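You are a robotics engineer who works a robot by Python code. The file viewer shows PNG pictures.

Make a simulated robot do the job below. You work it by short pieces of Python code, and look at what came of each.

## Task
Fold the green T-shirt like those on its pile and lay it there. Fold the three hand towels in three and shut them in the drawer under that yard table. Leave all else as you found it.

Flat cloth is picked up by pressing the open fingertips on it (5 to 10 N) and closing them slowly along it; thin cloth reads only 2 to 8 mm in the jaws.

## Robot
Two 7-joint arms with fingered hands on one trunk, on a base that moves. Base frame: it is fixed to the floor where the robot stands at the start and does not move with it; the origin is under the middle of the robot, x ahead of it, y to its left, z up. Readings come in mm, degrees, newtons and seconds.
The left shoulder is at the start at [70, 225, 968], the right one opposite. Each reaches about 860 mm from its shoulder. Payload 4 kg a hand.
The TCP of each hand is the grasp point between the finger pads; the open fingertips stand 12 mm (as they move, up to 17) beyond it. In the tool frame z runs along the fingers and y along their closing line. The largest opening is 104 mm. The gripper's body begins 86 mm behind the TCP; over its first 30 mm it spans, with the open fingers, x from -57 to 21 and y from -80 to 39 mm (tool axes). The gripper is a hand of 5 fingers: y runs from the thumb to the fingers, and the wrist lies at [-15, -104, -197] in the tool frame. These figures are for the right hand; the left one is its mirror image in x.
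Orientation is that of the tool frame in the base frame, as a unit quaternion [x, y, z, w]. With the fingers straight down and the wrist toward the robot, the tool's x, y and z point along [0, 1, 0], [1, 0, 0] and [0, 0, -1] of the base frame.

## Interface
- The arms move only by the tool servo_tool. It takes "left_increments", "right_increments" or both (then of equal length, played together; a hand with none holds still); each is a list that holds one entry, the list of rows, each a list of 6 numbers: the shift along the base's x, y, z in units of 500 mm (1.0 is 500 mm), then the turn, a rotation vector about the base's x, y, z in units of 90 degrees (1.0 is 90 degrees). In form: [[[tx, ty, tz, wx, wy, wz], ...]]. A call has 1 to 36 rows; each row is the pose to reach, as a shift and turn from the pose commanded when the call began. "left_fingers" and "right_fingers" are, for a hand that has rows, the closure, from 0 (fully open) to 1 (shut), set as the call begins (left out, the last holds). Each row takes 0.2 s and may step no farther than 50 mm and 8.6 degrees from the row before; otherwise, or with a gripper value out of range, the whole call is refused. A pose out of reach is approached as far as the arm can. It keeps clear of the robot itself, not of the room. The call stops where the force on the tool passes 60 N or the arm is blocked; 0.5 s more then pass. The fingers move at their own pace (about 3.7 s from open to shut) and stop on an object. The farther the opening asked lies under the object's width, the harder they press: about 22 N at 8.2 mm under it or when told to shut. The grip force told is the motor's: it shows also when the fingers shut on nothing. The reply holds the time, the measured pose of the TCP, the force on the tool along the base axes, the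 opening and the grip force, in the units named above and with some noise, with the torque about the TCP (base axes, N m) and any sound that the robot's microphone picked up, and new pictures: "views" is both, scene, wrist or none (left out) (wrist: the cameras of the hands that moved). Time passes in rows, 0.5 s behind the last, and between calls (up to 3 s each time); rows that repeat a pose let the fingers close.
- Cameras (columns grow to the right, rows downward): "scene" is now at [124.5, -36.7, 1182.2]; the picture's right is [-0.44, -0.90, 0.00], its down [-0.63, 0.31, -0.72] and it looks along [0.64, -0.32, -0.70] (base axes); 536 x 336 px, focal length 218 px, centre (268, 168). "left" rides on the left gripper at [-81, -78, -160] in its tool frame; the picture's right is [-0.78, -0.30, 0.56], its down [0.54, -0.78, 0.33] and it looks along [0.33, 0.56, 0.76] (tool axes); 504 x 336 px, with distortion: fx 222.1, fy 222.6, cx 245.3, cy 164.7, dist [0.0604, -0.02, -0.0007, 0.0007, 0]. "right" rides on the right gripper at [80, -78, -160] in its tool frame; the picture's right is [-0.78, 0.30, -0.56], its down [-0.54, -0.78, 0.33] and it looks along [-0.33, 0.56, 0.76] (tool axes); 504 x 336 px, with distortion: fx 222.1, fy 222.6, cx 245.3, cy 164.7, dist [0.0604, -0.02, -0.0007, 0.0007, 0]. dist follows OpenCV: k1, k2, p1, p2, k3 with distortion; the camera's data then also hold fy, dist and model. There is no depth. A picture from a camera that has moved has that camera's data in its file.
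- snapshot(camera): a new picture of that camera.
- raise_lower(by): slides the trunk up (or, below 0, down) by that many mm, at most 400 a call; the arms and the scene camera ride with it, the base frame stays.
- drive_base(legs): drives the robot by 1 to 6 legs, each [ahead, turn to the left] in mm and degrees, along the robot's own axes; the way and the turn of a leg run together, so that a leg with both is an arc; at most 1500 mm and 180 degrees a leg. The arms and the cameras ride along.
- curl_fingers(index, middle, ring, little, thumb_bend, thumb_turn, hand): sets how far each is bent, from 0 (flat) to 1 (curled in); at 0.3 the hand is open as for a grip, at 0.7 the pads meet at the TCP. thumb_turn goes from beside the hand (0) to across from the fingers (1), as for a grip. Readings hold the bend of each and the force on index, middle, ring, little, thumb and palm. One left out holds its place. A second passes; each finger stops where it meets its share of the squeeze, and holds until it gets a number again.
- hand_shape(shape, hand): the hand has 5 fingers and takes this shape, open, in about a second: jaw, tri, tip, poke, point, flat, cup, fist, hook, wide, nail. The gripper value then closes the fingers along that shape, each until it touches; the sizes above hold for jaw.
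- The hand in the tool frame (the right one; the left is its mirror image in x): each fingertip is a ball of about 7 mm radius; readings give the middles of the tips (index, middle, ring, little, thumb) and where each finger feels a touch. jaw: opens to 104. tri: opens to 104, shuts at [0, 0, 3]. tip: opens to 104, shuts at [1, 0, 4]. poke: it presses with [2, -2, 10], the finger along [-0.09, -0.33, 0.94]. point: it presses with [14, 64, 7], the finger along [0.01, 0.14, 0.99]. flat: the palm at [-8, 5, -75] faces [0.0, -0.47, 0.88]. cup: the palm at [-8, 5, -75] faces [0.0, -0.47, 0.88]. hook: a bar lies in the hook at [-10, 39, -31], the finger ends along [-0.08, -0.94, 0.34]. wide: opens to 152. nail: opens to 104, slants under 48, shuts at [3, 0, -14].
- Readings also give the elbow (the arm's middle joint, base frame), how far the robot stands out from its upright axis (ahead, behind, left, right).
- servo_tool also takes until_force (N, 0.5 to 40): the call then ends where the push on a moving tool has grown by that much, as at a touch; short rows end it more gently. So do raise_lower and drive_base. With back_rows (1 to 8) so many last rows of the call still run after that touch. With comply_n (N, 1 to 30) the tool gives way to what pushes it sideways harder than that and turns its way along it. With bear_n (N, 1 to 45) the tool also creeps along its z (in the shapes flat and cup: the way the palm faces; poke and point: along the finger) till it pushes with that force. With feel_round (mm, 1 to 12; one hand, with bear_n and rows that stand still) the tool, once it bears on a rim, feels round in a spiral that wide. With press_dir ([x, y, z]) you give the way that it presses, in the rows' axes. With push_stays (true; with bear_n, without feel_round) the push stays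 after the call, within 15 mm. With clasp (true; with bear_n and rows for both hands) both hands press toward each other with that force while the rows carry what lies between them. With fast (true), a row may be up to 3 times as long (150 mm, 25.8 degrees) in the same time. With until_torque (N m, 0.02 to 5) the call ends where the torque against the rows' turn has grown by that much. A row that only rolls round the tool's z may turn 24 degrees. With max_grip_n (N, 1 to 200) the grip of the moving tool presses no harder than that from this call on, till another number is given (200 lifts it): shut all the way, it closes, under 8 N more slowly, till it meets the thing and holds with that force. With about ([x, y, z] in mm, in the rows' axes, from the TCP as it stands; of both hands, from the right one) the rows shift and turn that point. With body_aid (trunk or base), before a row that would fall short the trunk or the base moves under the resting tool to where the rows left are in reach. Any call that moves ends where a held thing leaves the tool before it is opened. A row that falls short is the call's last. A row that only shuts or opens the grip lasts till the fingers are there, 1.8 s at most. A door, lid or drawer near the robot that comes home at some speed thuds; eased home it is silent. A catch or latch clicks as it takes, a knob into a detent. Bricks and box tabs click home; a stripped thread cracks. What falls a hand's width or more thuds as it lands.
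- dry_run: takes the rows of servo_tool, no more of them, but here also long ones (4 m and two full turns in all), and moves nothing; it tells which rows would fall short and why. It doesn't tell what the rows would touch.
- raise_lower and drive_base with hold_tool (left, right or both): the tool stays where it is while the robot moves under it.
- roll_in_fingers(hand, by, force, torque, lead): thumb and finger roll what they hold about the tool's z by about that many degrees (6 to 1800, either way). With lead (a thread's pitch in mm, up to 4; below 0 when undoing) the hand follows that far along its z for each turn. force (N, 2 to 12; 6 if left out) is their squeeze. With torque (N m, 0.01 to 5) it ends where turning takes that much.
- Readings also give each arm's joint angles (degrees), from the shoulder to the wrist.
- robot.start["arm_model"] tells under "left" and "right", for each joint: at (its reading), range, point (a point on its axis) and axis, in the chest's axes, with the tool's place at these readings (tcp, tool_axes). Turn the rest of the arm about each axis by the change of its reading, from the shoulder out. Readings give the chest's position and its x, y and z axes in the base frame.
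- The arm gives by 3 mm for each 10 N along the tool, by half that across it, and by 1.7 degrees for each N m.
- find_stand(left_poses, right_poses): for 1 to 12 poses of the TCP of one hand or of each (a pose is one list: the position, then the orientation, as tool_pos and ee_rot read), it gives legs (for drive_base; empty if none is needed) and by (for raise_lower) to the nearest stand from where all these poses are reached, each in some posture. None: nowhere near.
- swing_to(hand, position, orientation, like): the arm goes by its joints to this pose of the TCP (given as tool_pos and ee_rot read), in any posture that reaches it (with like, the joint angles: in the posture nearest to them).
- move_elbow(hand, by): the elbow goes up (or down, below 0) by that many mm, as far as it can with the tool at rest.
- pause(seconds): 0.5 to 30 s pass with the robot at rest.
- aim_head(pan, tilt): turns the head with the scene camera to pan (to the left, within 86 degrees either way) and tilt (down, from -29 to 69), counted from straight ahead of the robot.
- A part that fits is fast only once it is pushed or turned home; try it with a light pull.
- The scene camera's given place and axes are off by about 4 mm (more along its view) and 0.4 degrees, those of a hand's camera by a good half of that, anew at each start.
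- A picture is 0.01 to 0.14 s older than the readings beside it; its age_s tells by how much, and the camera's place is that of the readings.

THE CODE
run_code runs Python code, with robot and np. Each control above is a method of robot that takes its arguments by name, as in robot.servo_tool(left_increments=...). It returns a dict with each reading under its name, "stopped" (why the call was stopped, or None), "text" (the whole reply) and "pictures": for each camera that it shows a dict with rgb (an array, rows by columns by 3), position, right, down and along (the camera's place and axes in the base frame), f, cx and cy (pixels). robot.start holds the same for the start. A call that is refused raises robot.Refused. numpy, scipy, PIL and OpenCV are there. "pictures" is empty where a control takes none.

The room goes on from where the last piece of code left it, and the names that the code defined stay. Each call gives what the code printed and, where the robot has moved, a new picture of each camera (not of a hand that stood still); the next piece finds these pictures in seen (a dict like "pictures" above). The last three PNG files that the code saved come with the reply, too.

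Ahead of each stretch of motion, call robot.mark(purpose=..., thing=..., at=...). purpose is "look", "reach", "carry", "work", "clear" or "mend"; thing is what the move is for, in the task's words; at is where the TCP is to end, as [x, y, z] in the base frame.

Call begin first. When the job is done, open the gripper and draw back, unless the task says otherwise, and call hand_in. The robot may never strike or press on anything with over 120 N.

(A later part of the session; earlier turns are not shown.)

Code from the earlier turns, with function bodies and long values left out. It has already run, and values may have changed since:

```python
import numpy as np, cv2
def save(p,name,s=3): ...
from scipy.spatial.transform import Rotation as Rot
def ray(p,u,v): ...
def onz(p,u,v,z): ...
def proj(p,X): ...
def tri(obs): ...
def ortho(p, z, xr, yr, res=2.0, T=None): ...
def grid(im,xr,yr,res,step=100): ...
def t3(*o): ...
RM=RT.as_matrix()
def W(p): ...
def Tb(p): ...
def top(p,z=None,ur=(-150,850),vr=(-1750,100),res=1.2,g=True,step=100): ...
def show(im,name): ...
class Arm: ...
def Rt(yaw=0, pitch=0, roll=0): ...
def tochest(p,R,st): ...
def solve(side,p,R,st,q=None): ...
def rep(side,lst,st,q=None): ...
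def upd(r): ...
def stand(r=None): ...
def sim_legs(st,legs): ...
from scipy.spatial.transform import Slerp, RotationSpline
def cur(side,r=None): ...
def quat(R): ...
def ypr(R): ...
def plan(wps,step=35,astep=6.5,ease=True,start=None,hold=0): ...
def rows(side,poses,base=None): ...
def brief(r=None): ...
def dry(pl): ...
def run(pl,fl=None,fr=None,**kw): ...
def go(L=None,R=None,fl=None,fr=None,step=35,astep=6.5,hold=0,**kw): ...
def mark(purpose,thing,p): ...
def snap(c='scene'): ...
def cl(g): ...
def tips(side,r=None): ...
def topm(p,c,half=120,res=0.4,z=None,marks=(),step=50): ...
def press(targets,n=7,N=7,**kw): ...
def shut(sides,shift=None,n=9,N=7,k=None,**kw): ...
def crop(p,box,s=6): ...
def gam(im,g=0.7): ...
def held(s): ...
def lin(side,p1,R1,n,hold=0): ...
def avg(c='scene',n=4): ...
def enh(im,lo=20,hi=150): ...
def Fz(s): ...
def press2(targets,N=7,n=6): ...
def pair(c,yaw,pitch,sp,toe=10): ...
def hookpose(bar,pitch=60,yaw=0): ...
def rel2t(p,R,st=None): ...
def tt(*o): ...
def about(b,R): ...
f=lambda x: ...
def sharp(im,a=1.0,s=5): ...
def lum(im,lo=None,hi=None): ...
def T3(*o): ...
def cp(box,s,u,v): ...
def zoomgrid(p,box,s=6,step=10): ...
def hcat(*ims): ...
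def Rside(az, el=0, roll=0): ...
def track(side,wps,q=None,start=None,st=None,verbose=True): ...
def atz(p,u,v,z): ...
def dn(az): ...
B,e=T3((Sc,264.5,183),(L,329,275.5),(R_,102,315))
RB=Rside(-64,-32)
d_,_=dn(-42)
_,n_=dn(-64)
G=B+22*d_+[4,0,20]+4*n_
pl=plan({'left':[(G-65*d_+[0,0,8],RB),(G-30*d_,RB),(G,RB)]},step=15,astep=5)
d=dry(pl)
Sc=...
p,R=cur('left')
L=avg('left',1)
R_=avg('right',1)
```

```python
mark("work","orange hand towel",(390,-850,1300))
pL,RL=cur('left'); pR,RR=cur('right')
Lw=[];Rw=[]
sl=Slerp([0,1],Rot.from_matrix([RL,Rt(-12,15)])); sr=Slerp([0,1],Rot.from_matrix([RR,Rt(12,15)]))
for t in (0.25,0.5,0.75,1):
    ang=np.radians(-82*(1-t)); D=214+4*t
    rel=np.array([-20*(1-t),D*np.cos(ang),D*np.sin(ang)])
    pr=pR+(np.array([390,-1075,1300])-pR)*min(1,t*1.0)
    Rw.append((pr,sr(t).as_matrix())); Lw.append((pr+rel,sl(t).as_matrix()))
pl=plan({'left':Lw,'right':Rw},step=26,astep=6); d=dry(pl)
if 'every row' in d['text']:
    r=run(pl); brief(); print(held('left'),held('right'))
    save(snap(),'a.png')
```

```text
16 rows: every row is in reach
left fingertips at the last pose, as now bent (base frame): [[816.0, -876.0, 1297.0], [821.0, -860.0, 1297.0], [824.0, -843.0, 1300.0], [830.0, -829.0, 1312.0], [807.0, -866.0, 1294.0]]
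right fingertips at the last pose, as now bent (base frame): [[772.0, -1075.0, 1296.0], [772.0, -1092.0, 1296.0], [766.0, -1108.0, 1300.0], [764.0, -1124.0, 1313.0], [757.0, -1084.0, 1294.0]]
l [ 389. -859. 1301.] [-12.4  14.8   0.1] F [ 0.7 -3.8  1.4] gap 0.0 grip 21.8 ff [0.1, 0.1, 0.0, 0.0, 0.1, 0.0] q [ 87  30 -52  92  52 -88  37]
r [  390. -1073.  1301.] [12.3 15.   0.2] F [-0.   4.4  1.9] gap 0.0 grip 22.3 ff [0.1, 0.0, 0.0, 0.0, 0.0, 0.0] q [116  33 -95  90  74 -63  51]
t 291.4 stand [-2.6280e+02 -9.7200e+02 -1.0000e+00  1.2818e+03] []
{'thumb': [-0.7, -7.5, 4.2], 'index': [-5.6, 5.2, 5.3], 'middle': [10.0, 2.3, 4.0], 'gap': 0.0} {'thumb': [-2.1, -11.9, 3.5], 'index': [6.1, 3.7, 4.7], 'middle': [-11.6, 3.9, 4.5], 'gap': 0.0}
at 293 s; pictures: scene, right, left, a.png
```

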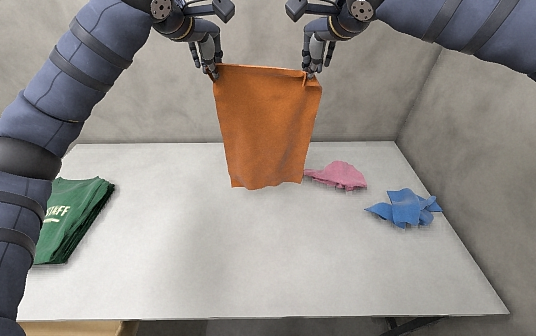

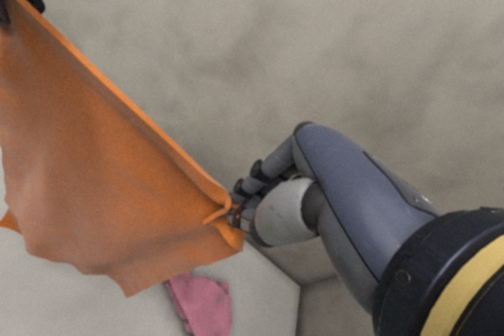

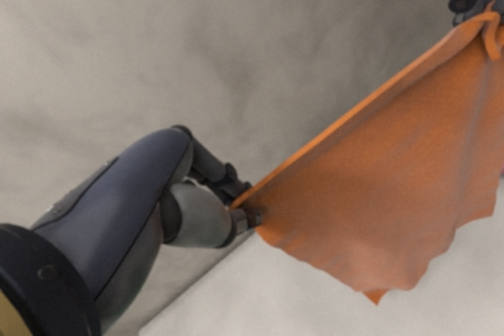

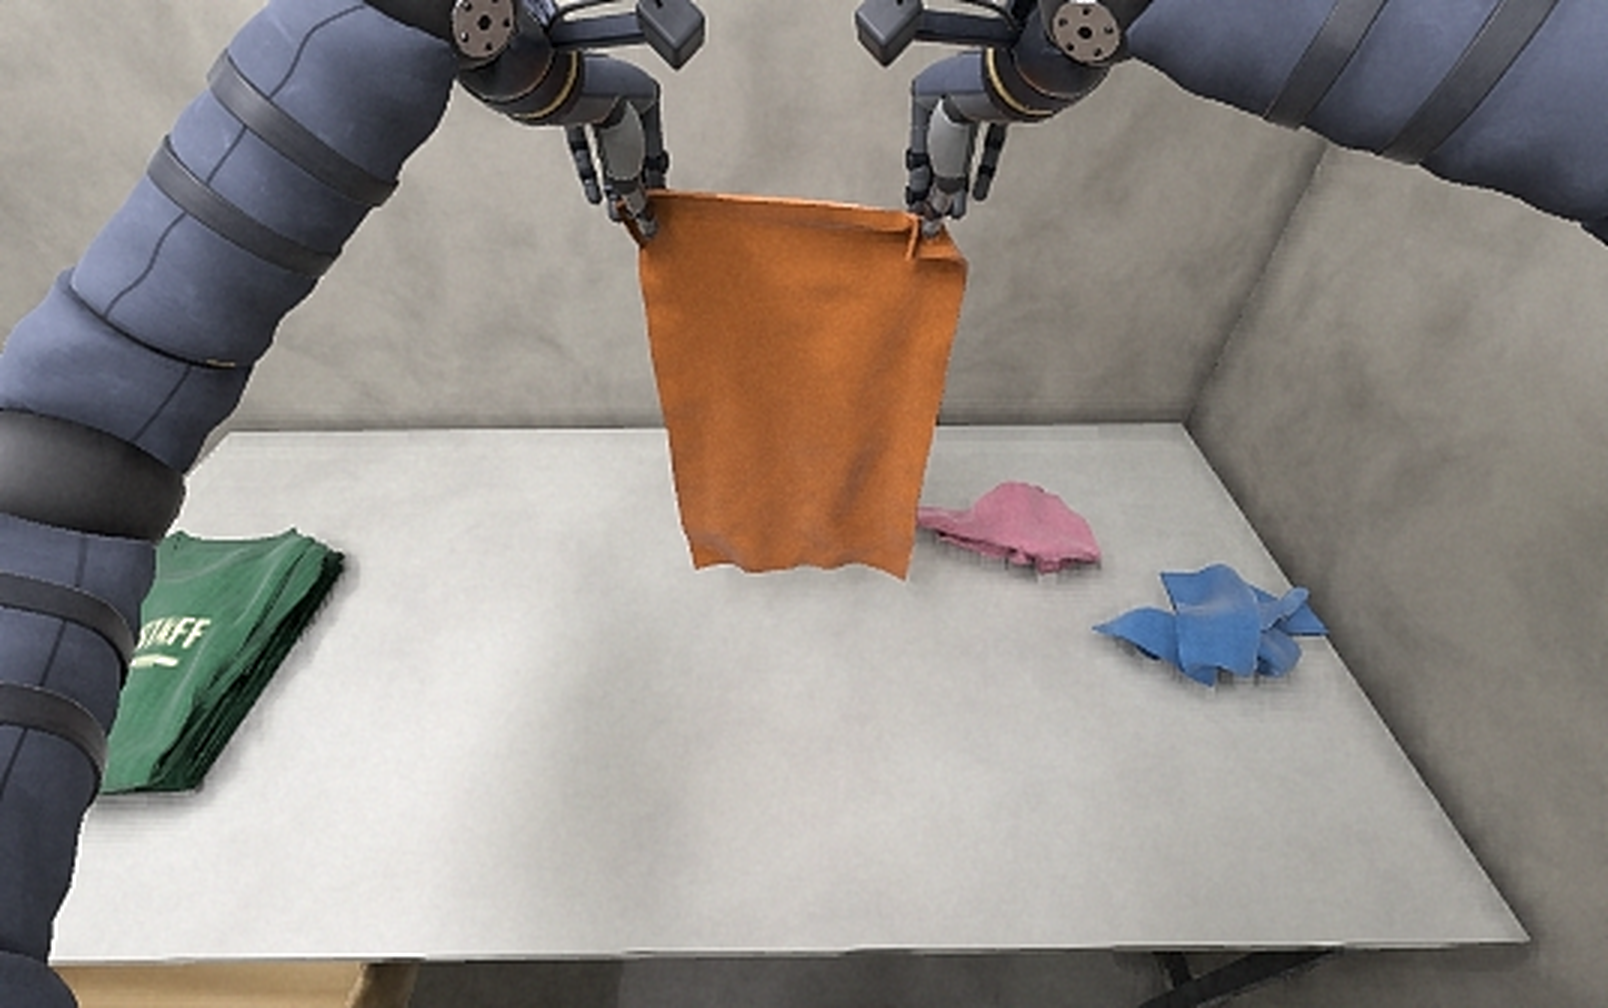

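```python
Sc=snap();L=snap('left');R_=snap('right')
show(hcat(zoomgrid(Sc,(200,55,335,205),5),zoomgrid(L,(340,190,504,320),3),zoomgrid(R_,(0,190,160,320),3)),'a.png')
```

```text
at 296 s; pictures: a.png
```

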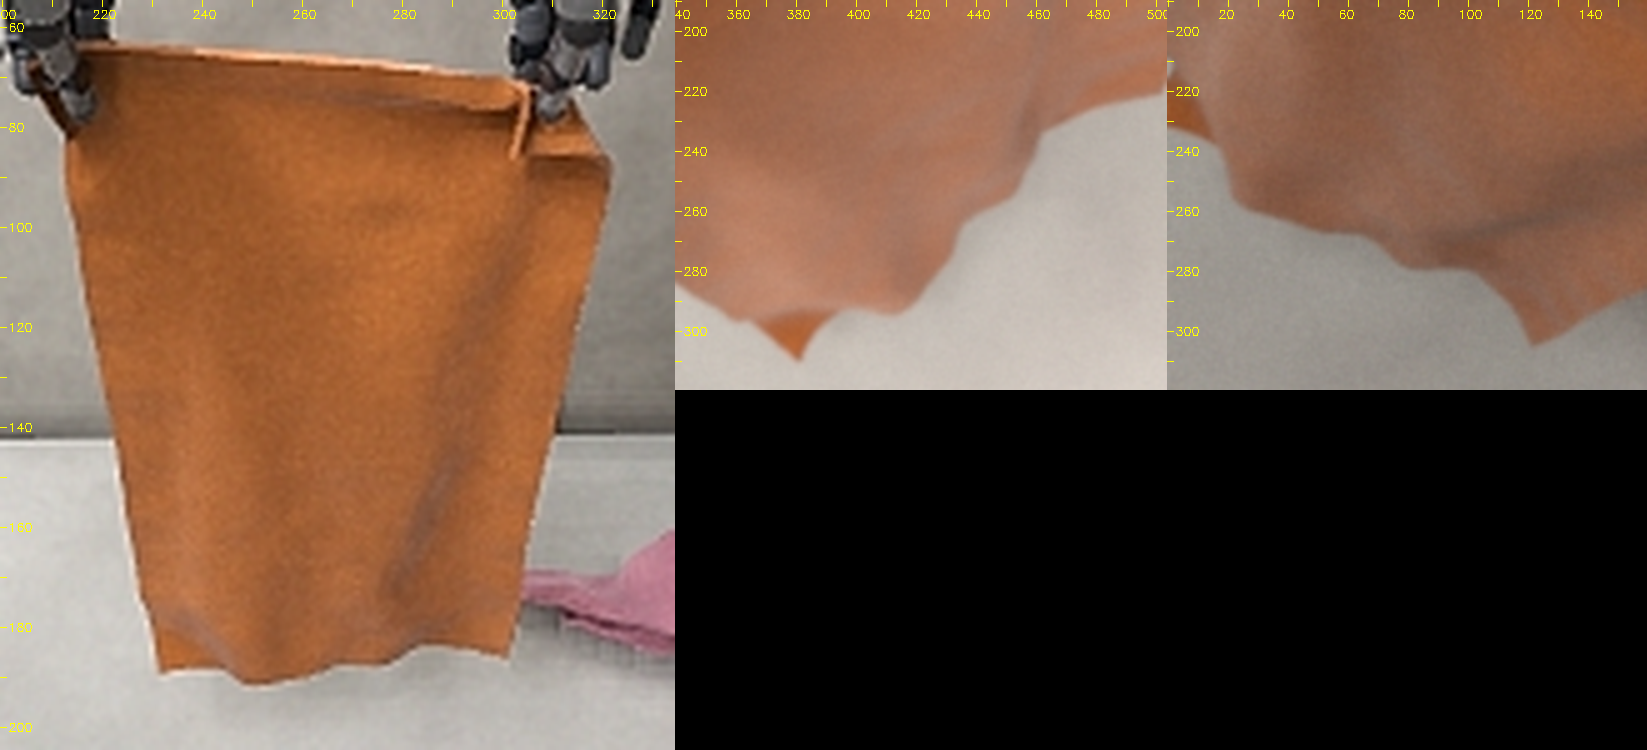

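```python
a=T3((Sc,231,189),(L,381,310)); b=T3((Sc,301.5,186),(R_,121,304)); print(a,b,np.linalg.norm(a[0]-b[0]))
def onu(p,u,v,U):
    o,d=ray(p,u,v); o=Tb(o); d=RM.T@d; return (o+d*(U-o[0])/d[0]).round()
for uv in [(222,63),(302,70),(213,83),(322,87),(231,189),(301.5,186)]: print(uv,onu(Sc,*uv,388))
```

```text
(array([ 374.9, -844.9,  885.8]), [[-0.9, 0.0], [1.3, -1.1]]) (array([  391.4, -1101. ,   879. ]), [[-1.4, -0.0], [1.9, 1.7]]) 256.7210548435792
(222, 63) [ 388. -878. 1315.]
(302, 70) [  388. -1061.  1299.]
(213, 83) [ 388. -850. 1269.]
(322, 87) [  388. -1115.  1258.]
(231, 189) [ 388. -845.  870.]
(301.5, 186) [  388. -1105.   883.]
at 296 s; pictures: none, as the robot has not moved
```

```python
mark("work","orange hand towel",(280,-845,825))
SP=211; VC=-945
def P2(u,z,pitch,du=0,toe=12):
    a,b=pair((u,VC,z),0,pitch,SP,toe); return a,(b[0]+[du,0,0],b[1])
w=[P2(470,1262,24),P2(478,1228,24),P2(435,1180,20),P2(345,1095,14),P2(245,1000,8),P2(170,935,2)]
pl=plan({'left':[a[0] for a in w],'right':[a[1] for a in w]},step=24,astep=5); d=dry(pl)
if 'every row' in d['text']:
    r=run(pl); brief()
    Sc=avg('scene',2); save(Sc,'a.png'); show(hcat(*[top(p,804,(50,550),(-1170,-730),0.8,step=50) for p in (Sc,snap('left'),snap('right'))]),'b.png')
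```

```text
25 rows: every row is in reach
left fingertips at the last pose, as now bent (base frame): [[605.0, -810.0, 930.0], [610.0, -795.0, 931.0], [614.0, -777.0, 934.0], [622.0, -764.0, 947.0], [596.0, -800.0, 930.0]]
right fingertips at the last pose, as now bent (base frame): [[561.0, -1007.0, 929.0], [561.0, -1024.0, 929.0], [556.0, -1039.0, 934.0], [557.0, -1055.0, 947.0], [546.0, -1014.0, 930.0]]
l [ 171. -838.  935.] [-11.9   2.4   0.1] F [ 2.5 -3.9  1.3] gap 0.0 grip 22.6 ff [0.0, 0.0, 0.0, 0.1, 0.0, 0.0] q [ 39  51 -68 131  19 -77  65]
r [  171. -1051.   935.] [12.   2.2 -0.1] F [1.1 4.1 1. ] gap 0.0 grip 22.0 ff [0.1, 0.0, 0.0, 0.1, 0.0, 0.1] q [  82   36 -114  127   25  -72   97]
t 301.2 stand [-2.6270e+02 -9.7200e+02 -1.0000e+00  1.2809e+03] []
at 301 s; pictures: scene, right, left, a.png, b.png
```

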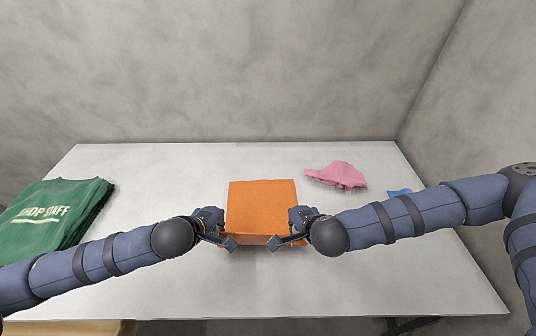

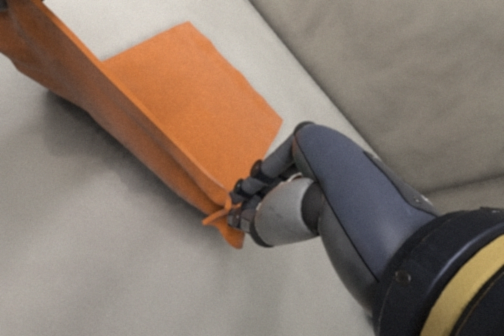

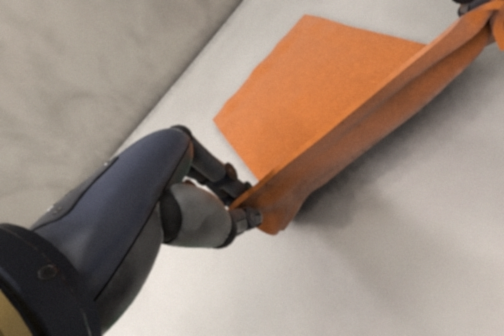

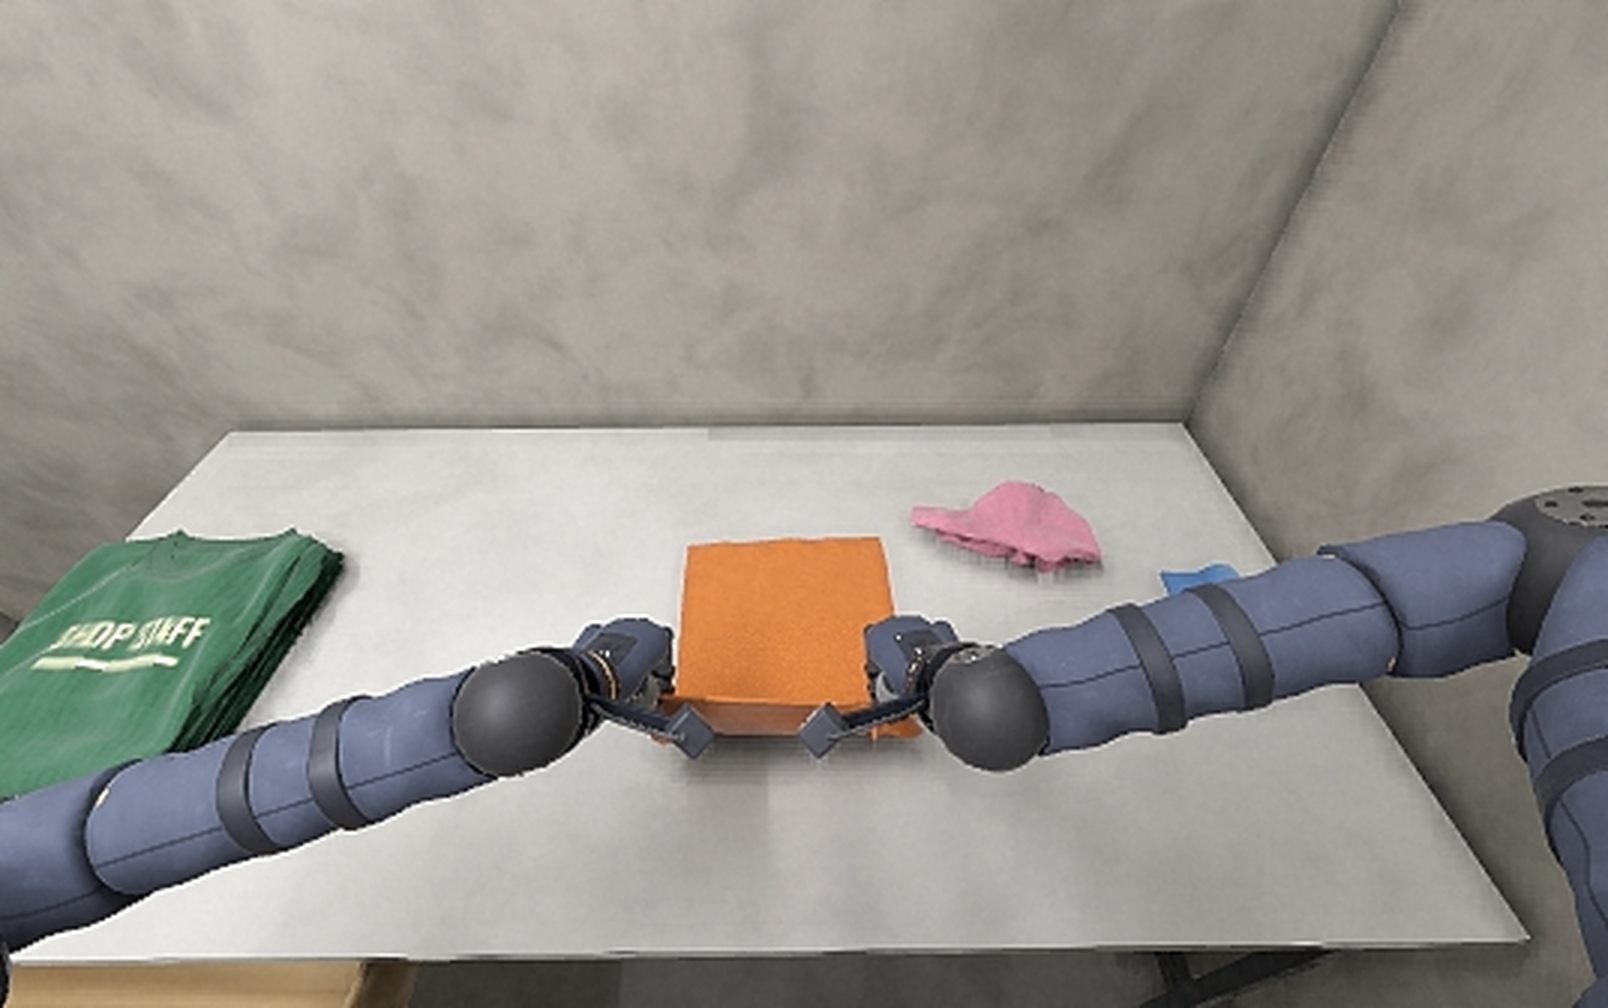

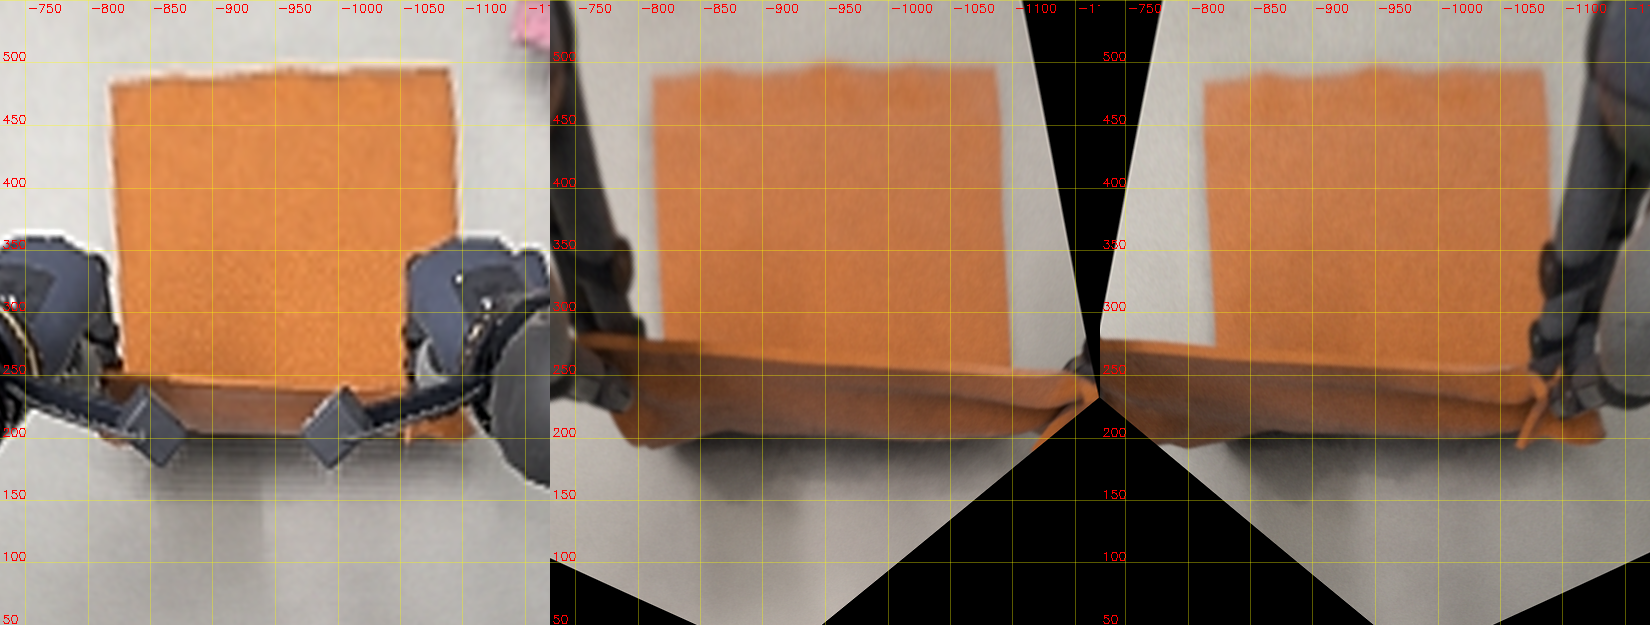

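```python
Lw=[((205,-843,925),Rt(-10,-5)),((262,-842,880),Rt(-10,-16)),((306,-841,828),Rt(-10,-28))]
Rw=[((203,-1054,922),Rt(14,-5)),((258,-1053,877),Rt(14,-16)),((300,-1052,828),Rt(14,-28))]
pl=plan({'left':Lw,'right':Rw},step=22,astep=5); d=dry(pl)
if 'every row' in d['text']:
    r=run(pl); brief()
    Sc=avg('scene',2); show(hcat(*[top(p,810,(120,550),(-1170,-730),0.8,step=50) for p in (Sc,snap('left'),snap('right'))]),'b.png')
```

```text
10 rows: every row is in reach
left fingertips at the last pose, as now bent (base frame): [[733.0, -841.0, 821.0], [738.0, -826.0, 822.0], [744.0, -809.0, 827.0], [756.0, -797.0, 837.0], [725.0, -831.0, 828.0]]
right fingertips at the last pose, as now bent (base frame): [[684.0, -1035.0, 820.0], [684.0, -1052.0, 821.0], [684.0, -1068.0, 827.0], [691.0, -1083.0, 838.0], [671.0, -1043.0, 828.0]]
l [ 305. -842.  828.] [ -9.7 -28.1  -0.2] F [ 0.7 -3.3  2.1] gap 0.0 grip 22.1 ff [0.0, 0.0, 0.0, 0.0, 0.0, 0.0] q [ 54  23 -68  68  53 -75  32]
r [  300. -1053.   827.] [ 14.1 -28.1  -0.1] F [0.9 4.5 0.9] gap 0.0 grip 21.9 ff [0.0, 0.1, 0.0, 0.0, 0.1, 0.0] q [  76   14 -112   63   82  -55   40]
t 303.9 stand [-2.6280e+02 -9.7200e+02 -1.0000e+00  1.2812e+03] []
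at 304 s; pictures: scene, right, left, b.png
```

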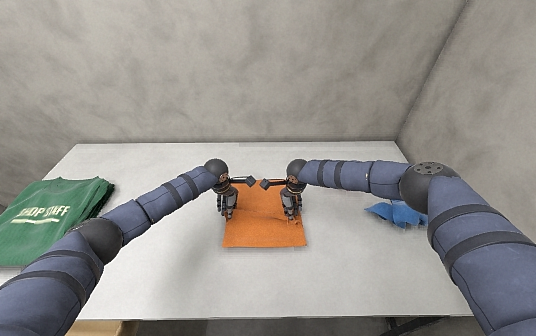

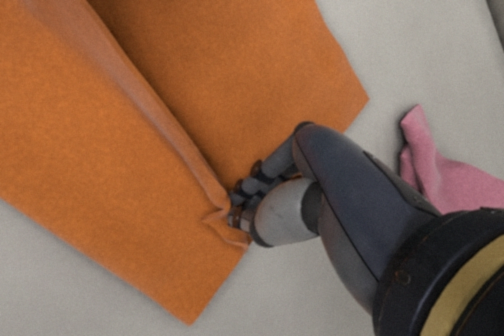

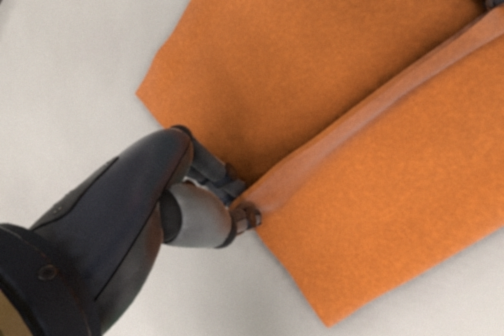

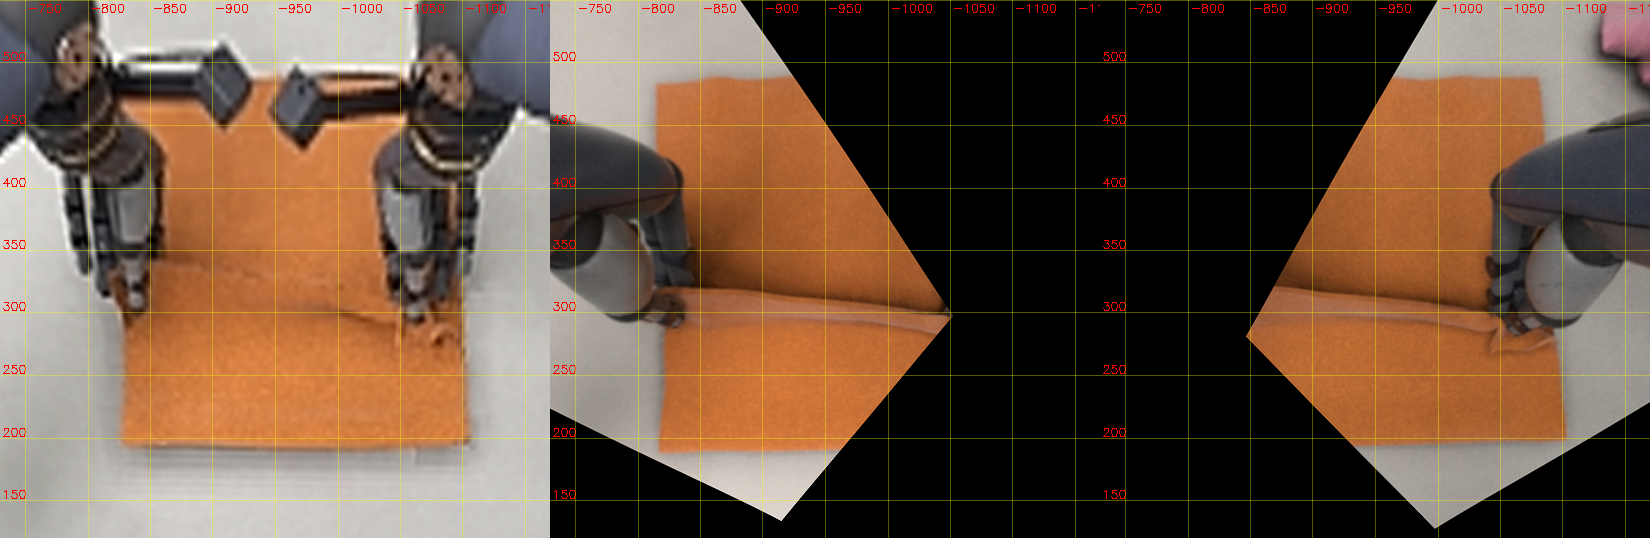

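```python
mark("clear","orange hand towel",(360,-841,830))
r=run({'left':lin('left',(318,-841,828),Rt(-10,-8),5),'right':lin('right',(314,-1052,828),Rt(12,-8),5)},fl=cl(40),fr=cl(40))
mark("reach","orange hand towel",(448,-836,815))
r=go(L=[((340,-841,824),Rt(-8,2)),((378,-840,824),Rt(-7,3)),((415,-838,840),Rt(-5,2)),((448,-836,830),Rt(-4,1))],R=[((338,-1058,824),Rt(10,2)),((380,-1064,824),Rt(9,3)),((422,-1066,840),Rt(9,2)),((460,-1066,830),Rt(9,1))],step=18); brief()
Sc=avg('scene',2); L=avg('left',2);R_=avg('right',2)
show(hcat(top(Sc,808,(120,550),(-1170,-730),0.8,step=50),*[topm(p,cur(s)[0],110,0.4,z=804,marks=tips(s)) for s,p in (('left',L),('right',R_))]),'a.png')
```

```text
l [ 449. -835.  830.] [-4.   1.1 -0.1] F [ 1.9 -0.3  1.5] gap 40.5 grip 0.1 ff [0.2, 0.0, 0.0, 0.0, 0.0, 0.0] q [ 54  18 -66  52  33 -46  39]
r [  460. -1066.   830.] [ 9.2  0.9 -0.2] F [ 1.6  0.5 -0.7] gap 39.0 grip 0.1 ff [0.1, 0.1, 0.0, 0.0, 0.0, 0.0] q [  72    8 -113   39   67  -29   46]
t 308.2 stand [-2.6280e+02 -9.7200e+02 -1.0000e+00  1.2813e+03] []
at 308 s; pictures: scene, right, left, a.png
```

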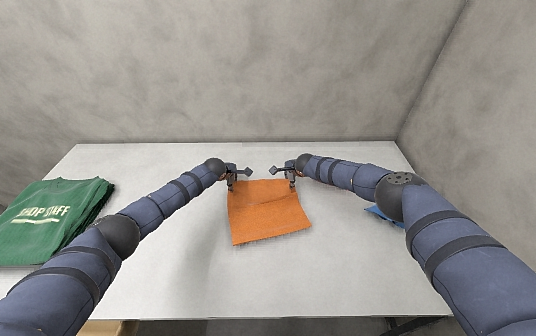

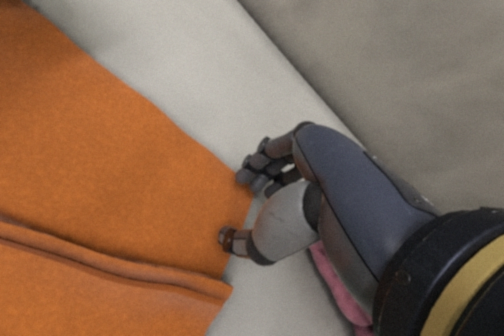

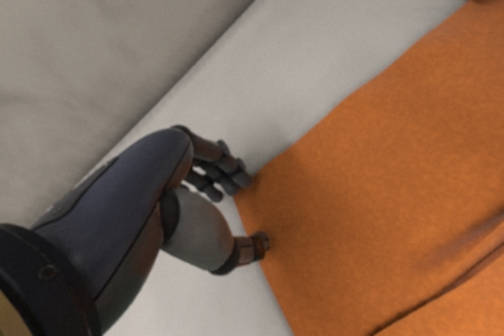

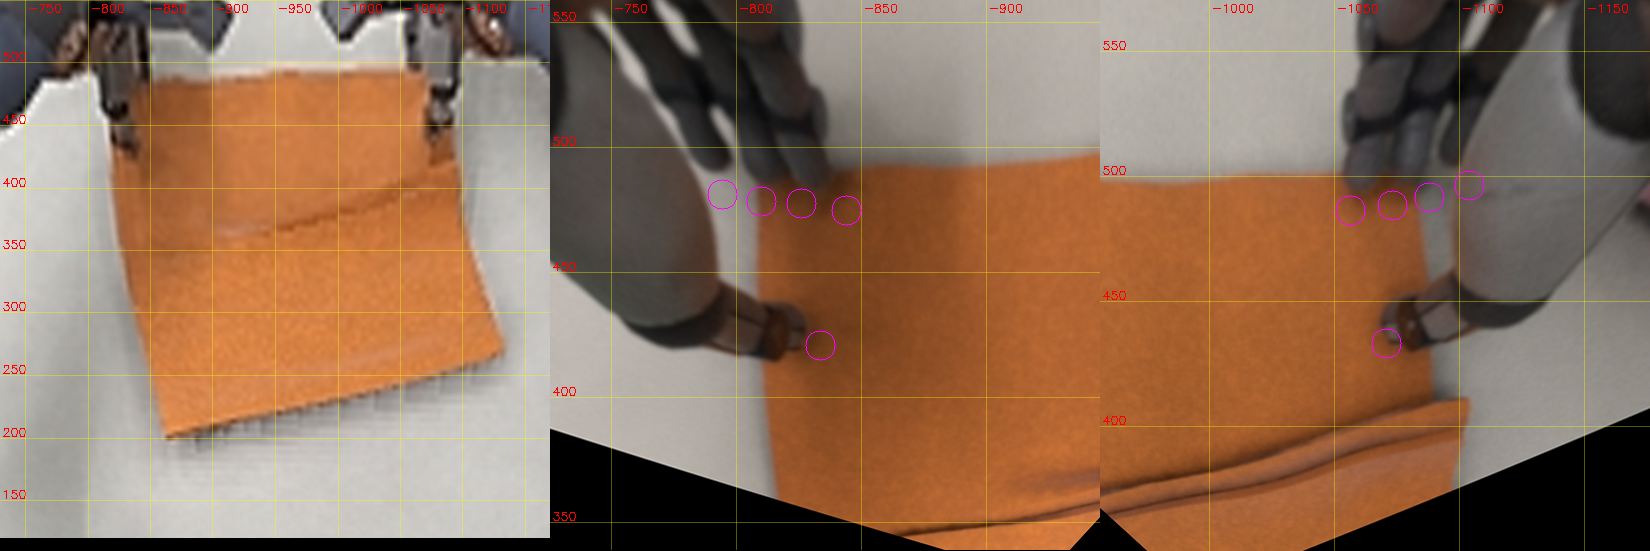

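```python
r=press2({'left':((454,-835,814.5),Rt(-2,1)),'right':((464,-1062,814.5),Rt(6,1))},N=9,n=7); brief()
r=shut(['left','right'],None,n=10,N=9); brief(); print(held('left'),held('right'))
L=snap('left');R_=snap('right')
show(gam(np.hstack([crop(L,(180,140,330,290),5),crop(R_,(150,130,300,280),5)])),'a.png')
```

```text
l [ 453. -836.  814.] [-2.1  1.   0.1] F [1.1 0.1 8.9] gap 40.8 grip 0.0 ff [0.0, 0.1, 0.0, 0.1, 0.0, 0.0] q [ 54  14 -66  46  32 -43  40]
r [  464. -1061.   814.] [ 6.1  1.2 -0. ] F [1.9 0.7 8.2] gap 41.4 grip 0.1 ff [0.0, 0.0, 0.1, 0.0, 0.1, 0.0] q [  69    3 -111   30   68  -28   45]
t 310.1 stand [-2.6280e+02 -9.7200e+02 -1.0000e+00  1.2814e+03] []
l [ 453. -836.  815.] [-2.1  1.1 -0. ] F [ 1.6 -0.8  8.8] gap 0.0 grip 22.1 ff [0.0, 0.0, 0.0, 0.0, 0.0, 0.0] q [ 54  14 -66  46  31 -43  40]
r [  464. -1061.   814.] [ 6.1  1.5 -0.1] F [0.1 1.4 9.5] gap 0.0 grip 21.9 ff [0.1, 0.0, 0.0, 0.0, 0.0, 0.0] q [  69    3 -111   31   67  -28   46]
t 314.3 stand [-2.6270e+02 -9.7200e+02 -1.0000e+00  1.2814e+03] []
{'thumb': [0.4, -11.3, 2.8], 'index': [-6.9, 4.2, 5.4], 'middle': [11.5, 3.5, 3.8], 'gap': 0.0} {'thumb': [-1.3, -9.5, 3.2], 'index': [2.3, 4.0, 4.0], 'middle': [-9.8, 5.9, 4.1], 'gap': 0.0}
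at 314 s; pictures: scene, right, left, a.png
```

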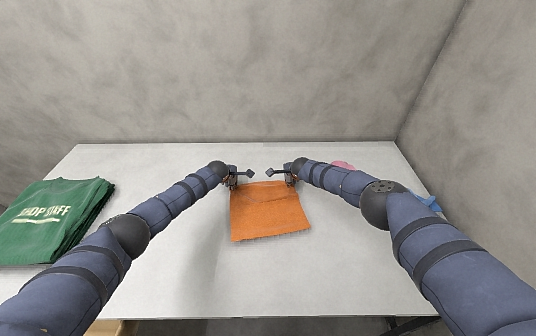

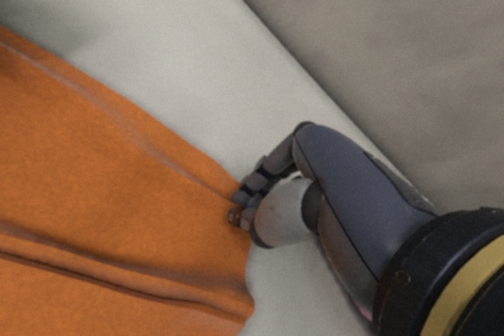

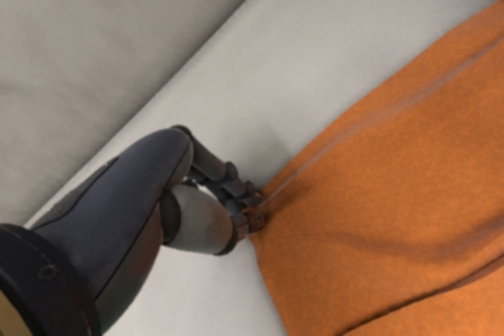

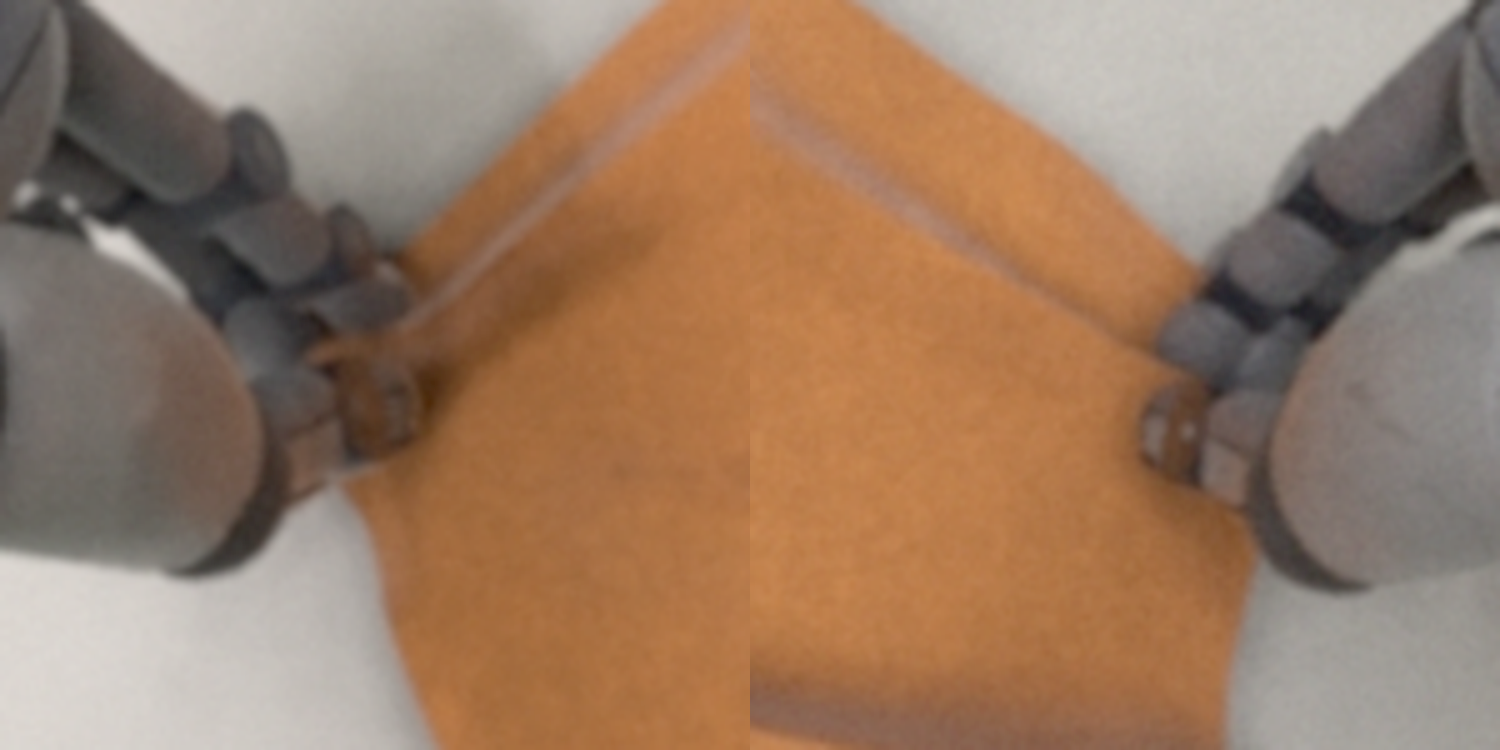

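```python
mark("mend","orange hand towel",(482,-840,875))
r=go(L=[((462,-837,840),Rt(0,8)),((482,-840,872),Rt(2,20))],R=[((482,-1062,840),Rt(10,10)),((510,-1063,872),Rt(12,24))],step=15); brief()
Sc=avg('scene',2); L=avg('left',2);R_=avg('right',2)
show(hcat(*[top(p,808,(170,600),(-1170,-730),0.8,step=50) for p in (Sc,L,R_)]),'a.png')
```

```text
l [ 482. -839.  867.] [ 2.1 19.8 -0. ] F [0.7 1.3 2. ] gap 0.0 grip 22.1 ff [0.1, 0.1, 0.0, 0.0, 0.0, 0.1] q [ 50  18 -62  59   1 -42  64]
r [  509. -1065.   866.] [11.6 23.4  0.2] F [0.7 1.9 0.7] gap 0.0 grip 21.7 ff [0.0, 0.1, 0.0, 0.0, 0.0, 0.0] q [ 66  12 -99  44   8 -20  86]
t 316.3 stand [-2.6280e+02 -9.7200e+02 -1.0000e+00  1.2813e+03] []
at 316 s; pictures: scene, right, left, a.png
```

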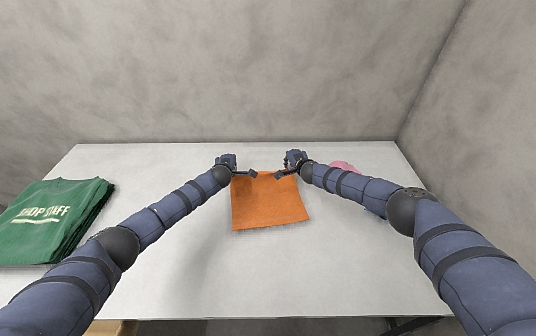

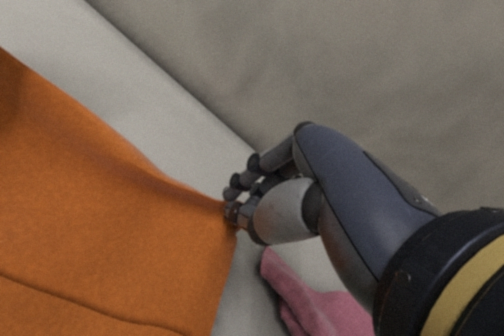

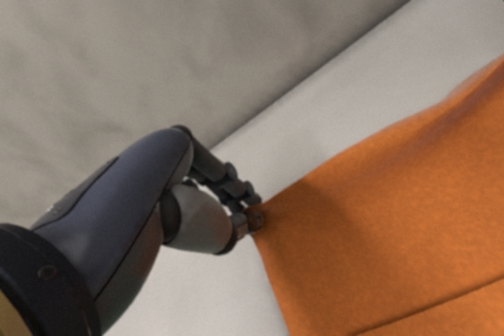

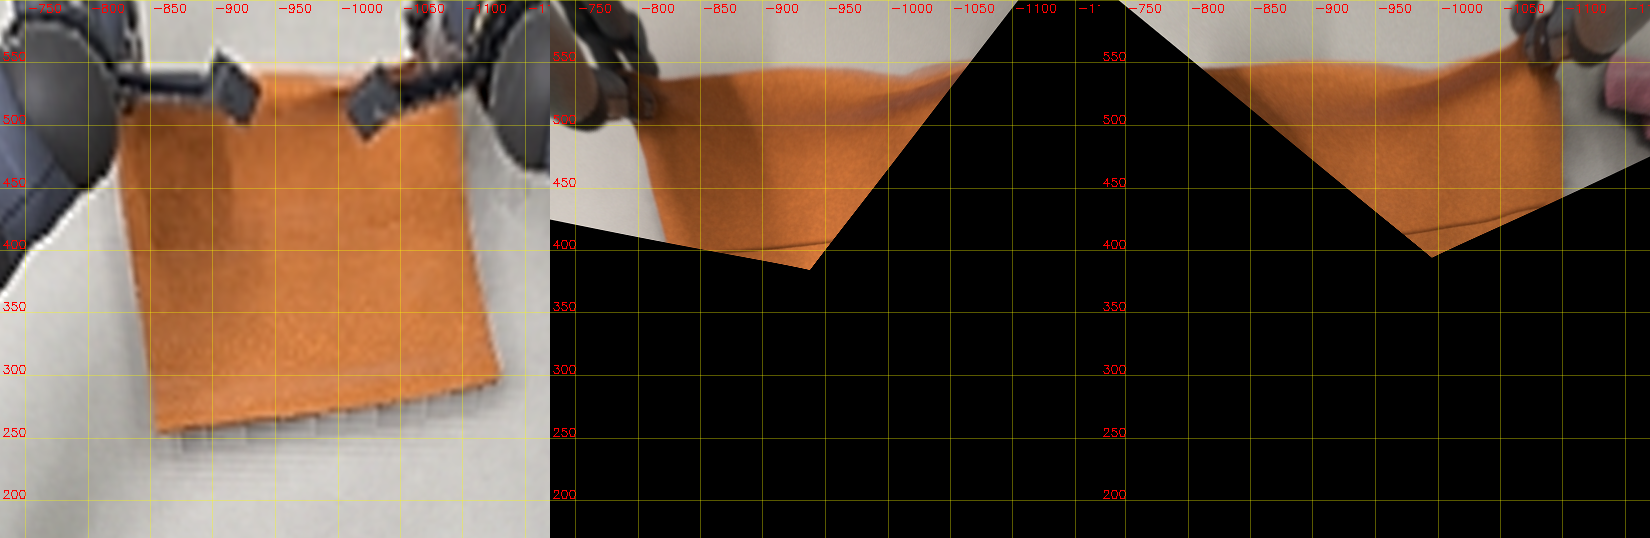

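```python
mark("work","orange hand towel",(328,-869,832))
N0=np.array([276,-991,0.]); YA=8.6; ax=dn(YA)[0]; SP=226
def PA(s,z,pitch,toe=5): return pair(N0+ax*s+[0,0,z],YA,pitch,SP,toe)
w=[PA(195,885,25),PA(150,888,32),PA(105,865,40),PA(70,833,45)]
pl=plan({'left':[a[0] for a in w],'right':[a[1] for a in w]},step=20,astep=5); d=dry(pl)
if 'every row' in d['text']:
    r=run(pl); brief()
    a=PA(72,843,42)
    mark("clear","orange hand towel",PA(0,880,25)[0][0])
    r=run({'left':lin('left',*a[0],5,2),'right':lin('right',*a[1],5,2)},fl=cl(38),fr=cl(38))
    Sc=avg('scene',2); L=avg('left',1);R_=avg('right',1)
    show(top(Sc,812,(170,600),(-1200,-730),0.6,step=50),'a.png')
```

```text
11 rows: every row is in reach
left fingertips at the last pose, as now bent (base frame): [[756.0, -873.0, 833.0], [757.0, -856.0, 832.0], [754.0, -840.0, 833.0], [750.0, -823.0, 843.0], [745.0, -865.0, 824.0]]
right fingertips at the last pose, as now bent (base frame): [[742.0, -1080.0, 834.0], [740.0, -1102.0, 832.0], [737.0, -1118.0, 833.0], [730.0, -1134.0, 843.0], [733.0, -1088.0, 825.0]]
l [ 328. -868.  833.] [ 3.3 44.8  0.3] F [ 2.2 -0.4  3.5] gap 0.0 grip 21.7 ff [0.0, 0.0, 0.0, 0.1, 0.0, 0.0] q [ 23  24 -67  84 -58 -58 104]
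r [  363. -1091.   833.] [14.2 45.2 -0.5] F [1.7 2.4 2.3] gap 0.0 grip 21.6 ff [0.0, 0.1, 0.0, 0.0, 0.1, 0.0] q [ 38  32 -83  78 -62 -42 124]
t 319.0 stand [-2.6270e+02 -9.7200e+02 -1.0000e+00  1.2822e+03] []
at 321 s; pictures: scene, right, left, a.png
```

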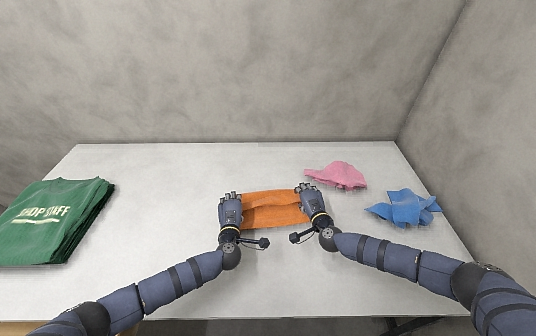

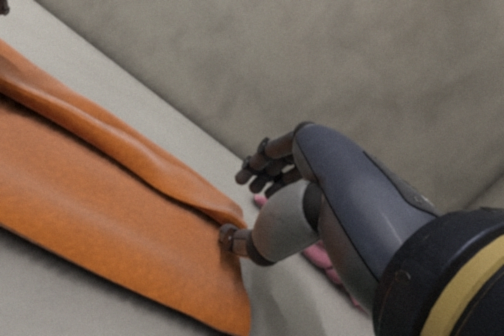

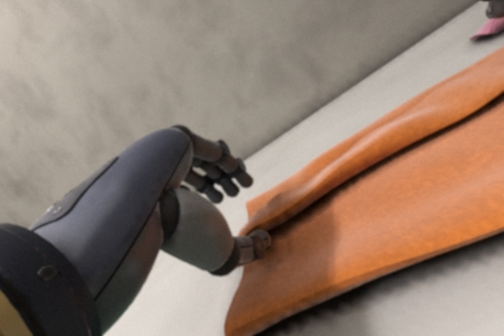

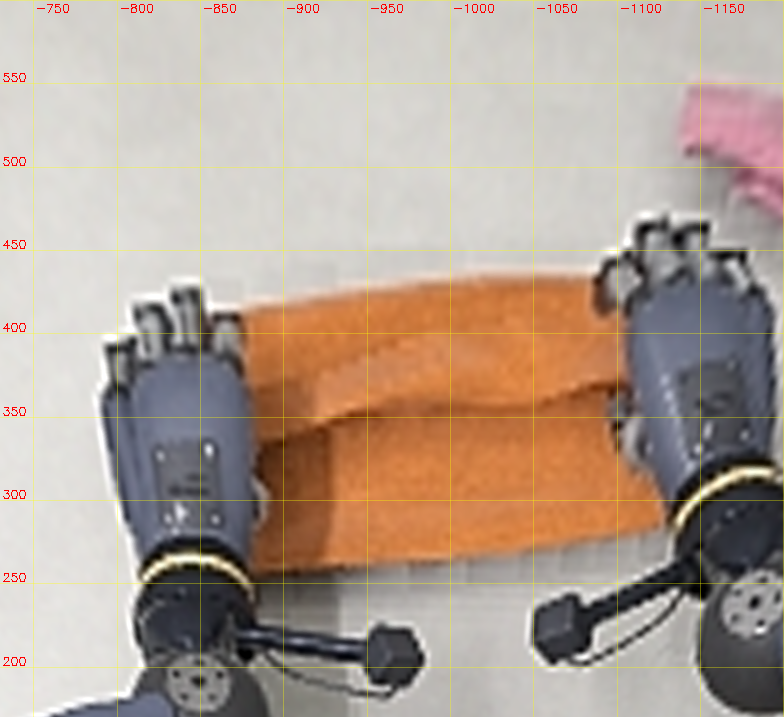

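```python
mark("reach","orange hand towel",PA(13,816,5)[0][0])
SP=198
w=[pair(N0+ax*35+[0,0,846],YA,30,215,10),pair(N0+ax*13+[0,0,838],YA,6,SP,15)]
pl=plan({'left':[a[0] for a in w],'right':[a[1] for a in w]},step=18,astep=6); d=dry(pl)
if 'every row' in d['text']:
    r=run(pl); brief()
    Sc=avg('scene',2); L=avg('left',2);R_=avg('right',2)
    show(hcat(*[topm(p,cur(s)[0]+[30,0,0],130,0.35,z=808,marks=tips(s)) for s,p in (('left',L),('right',R_))]),'a.png')
```

```text
9 rows: every row is in reach
left fingertips at the last pose, as now bent (base frame): [[715.0, -891.0, 836.0], [721.0, -875.0, 837.0], [726.0, -860.0, 840.0], [731.0, -846.0, 852.0], [666.0, -868.0, 832.0]]
right fingertips at the last pose, as now bent (base frame): [[704.0, -1063.0, 836.0], [707.0, -1080.0, 836.0], [711.0, -1095.0, 841.0], [715.0, -1110.0, 853.0], [653.0, -1079.0, 832.0]]
l [ 274. -892.  838.] [-6.3  5.7 -0.3] F [0.4 1.3 2.6] gap 39.9 grip 0.0 ff [0.0, 0.0, 0.1, 0.0, 0.1, 0.0] q [ 34  30 -65 100   6 -66  62]
r [  303. -1087.   838.] [23.4  5.9  0.2] F [0.5 0.1 0.9] gap 38.1 grip 0.0 ff [0.0, 0.0, 0.1, 0.0, 0.0, 0.0] q [  69   36 -108   93   22  -36   74]
t 322.8 stand [-2.6280e+02 -9.7190e+02 -1.0000e+00  1.2809e+03] []
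at 323 s; pictures: scene, right, left, a.png
```

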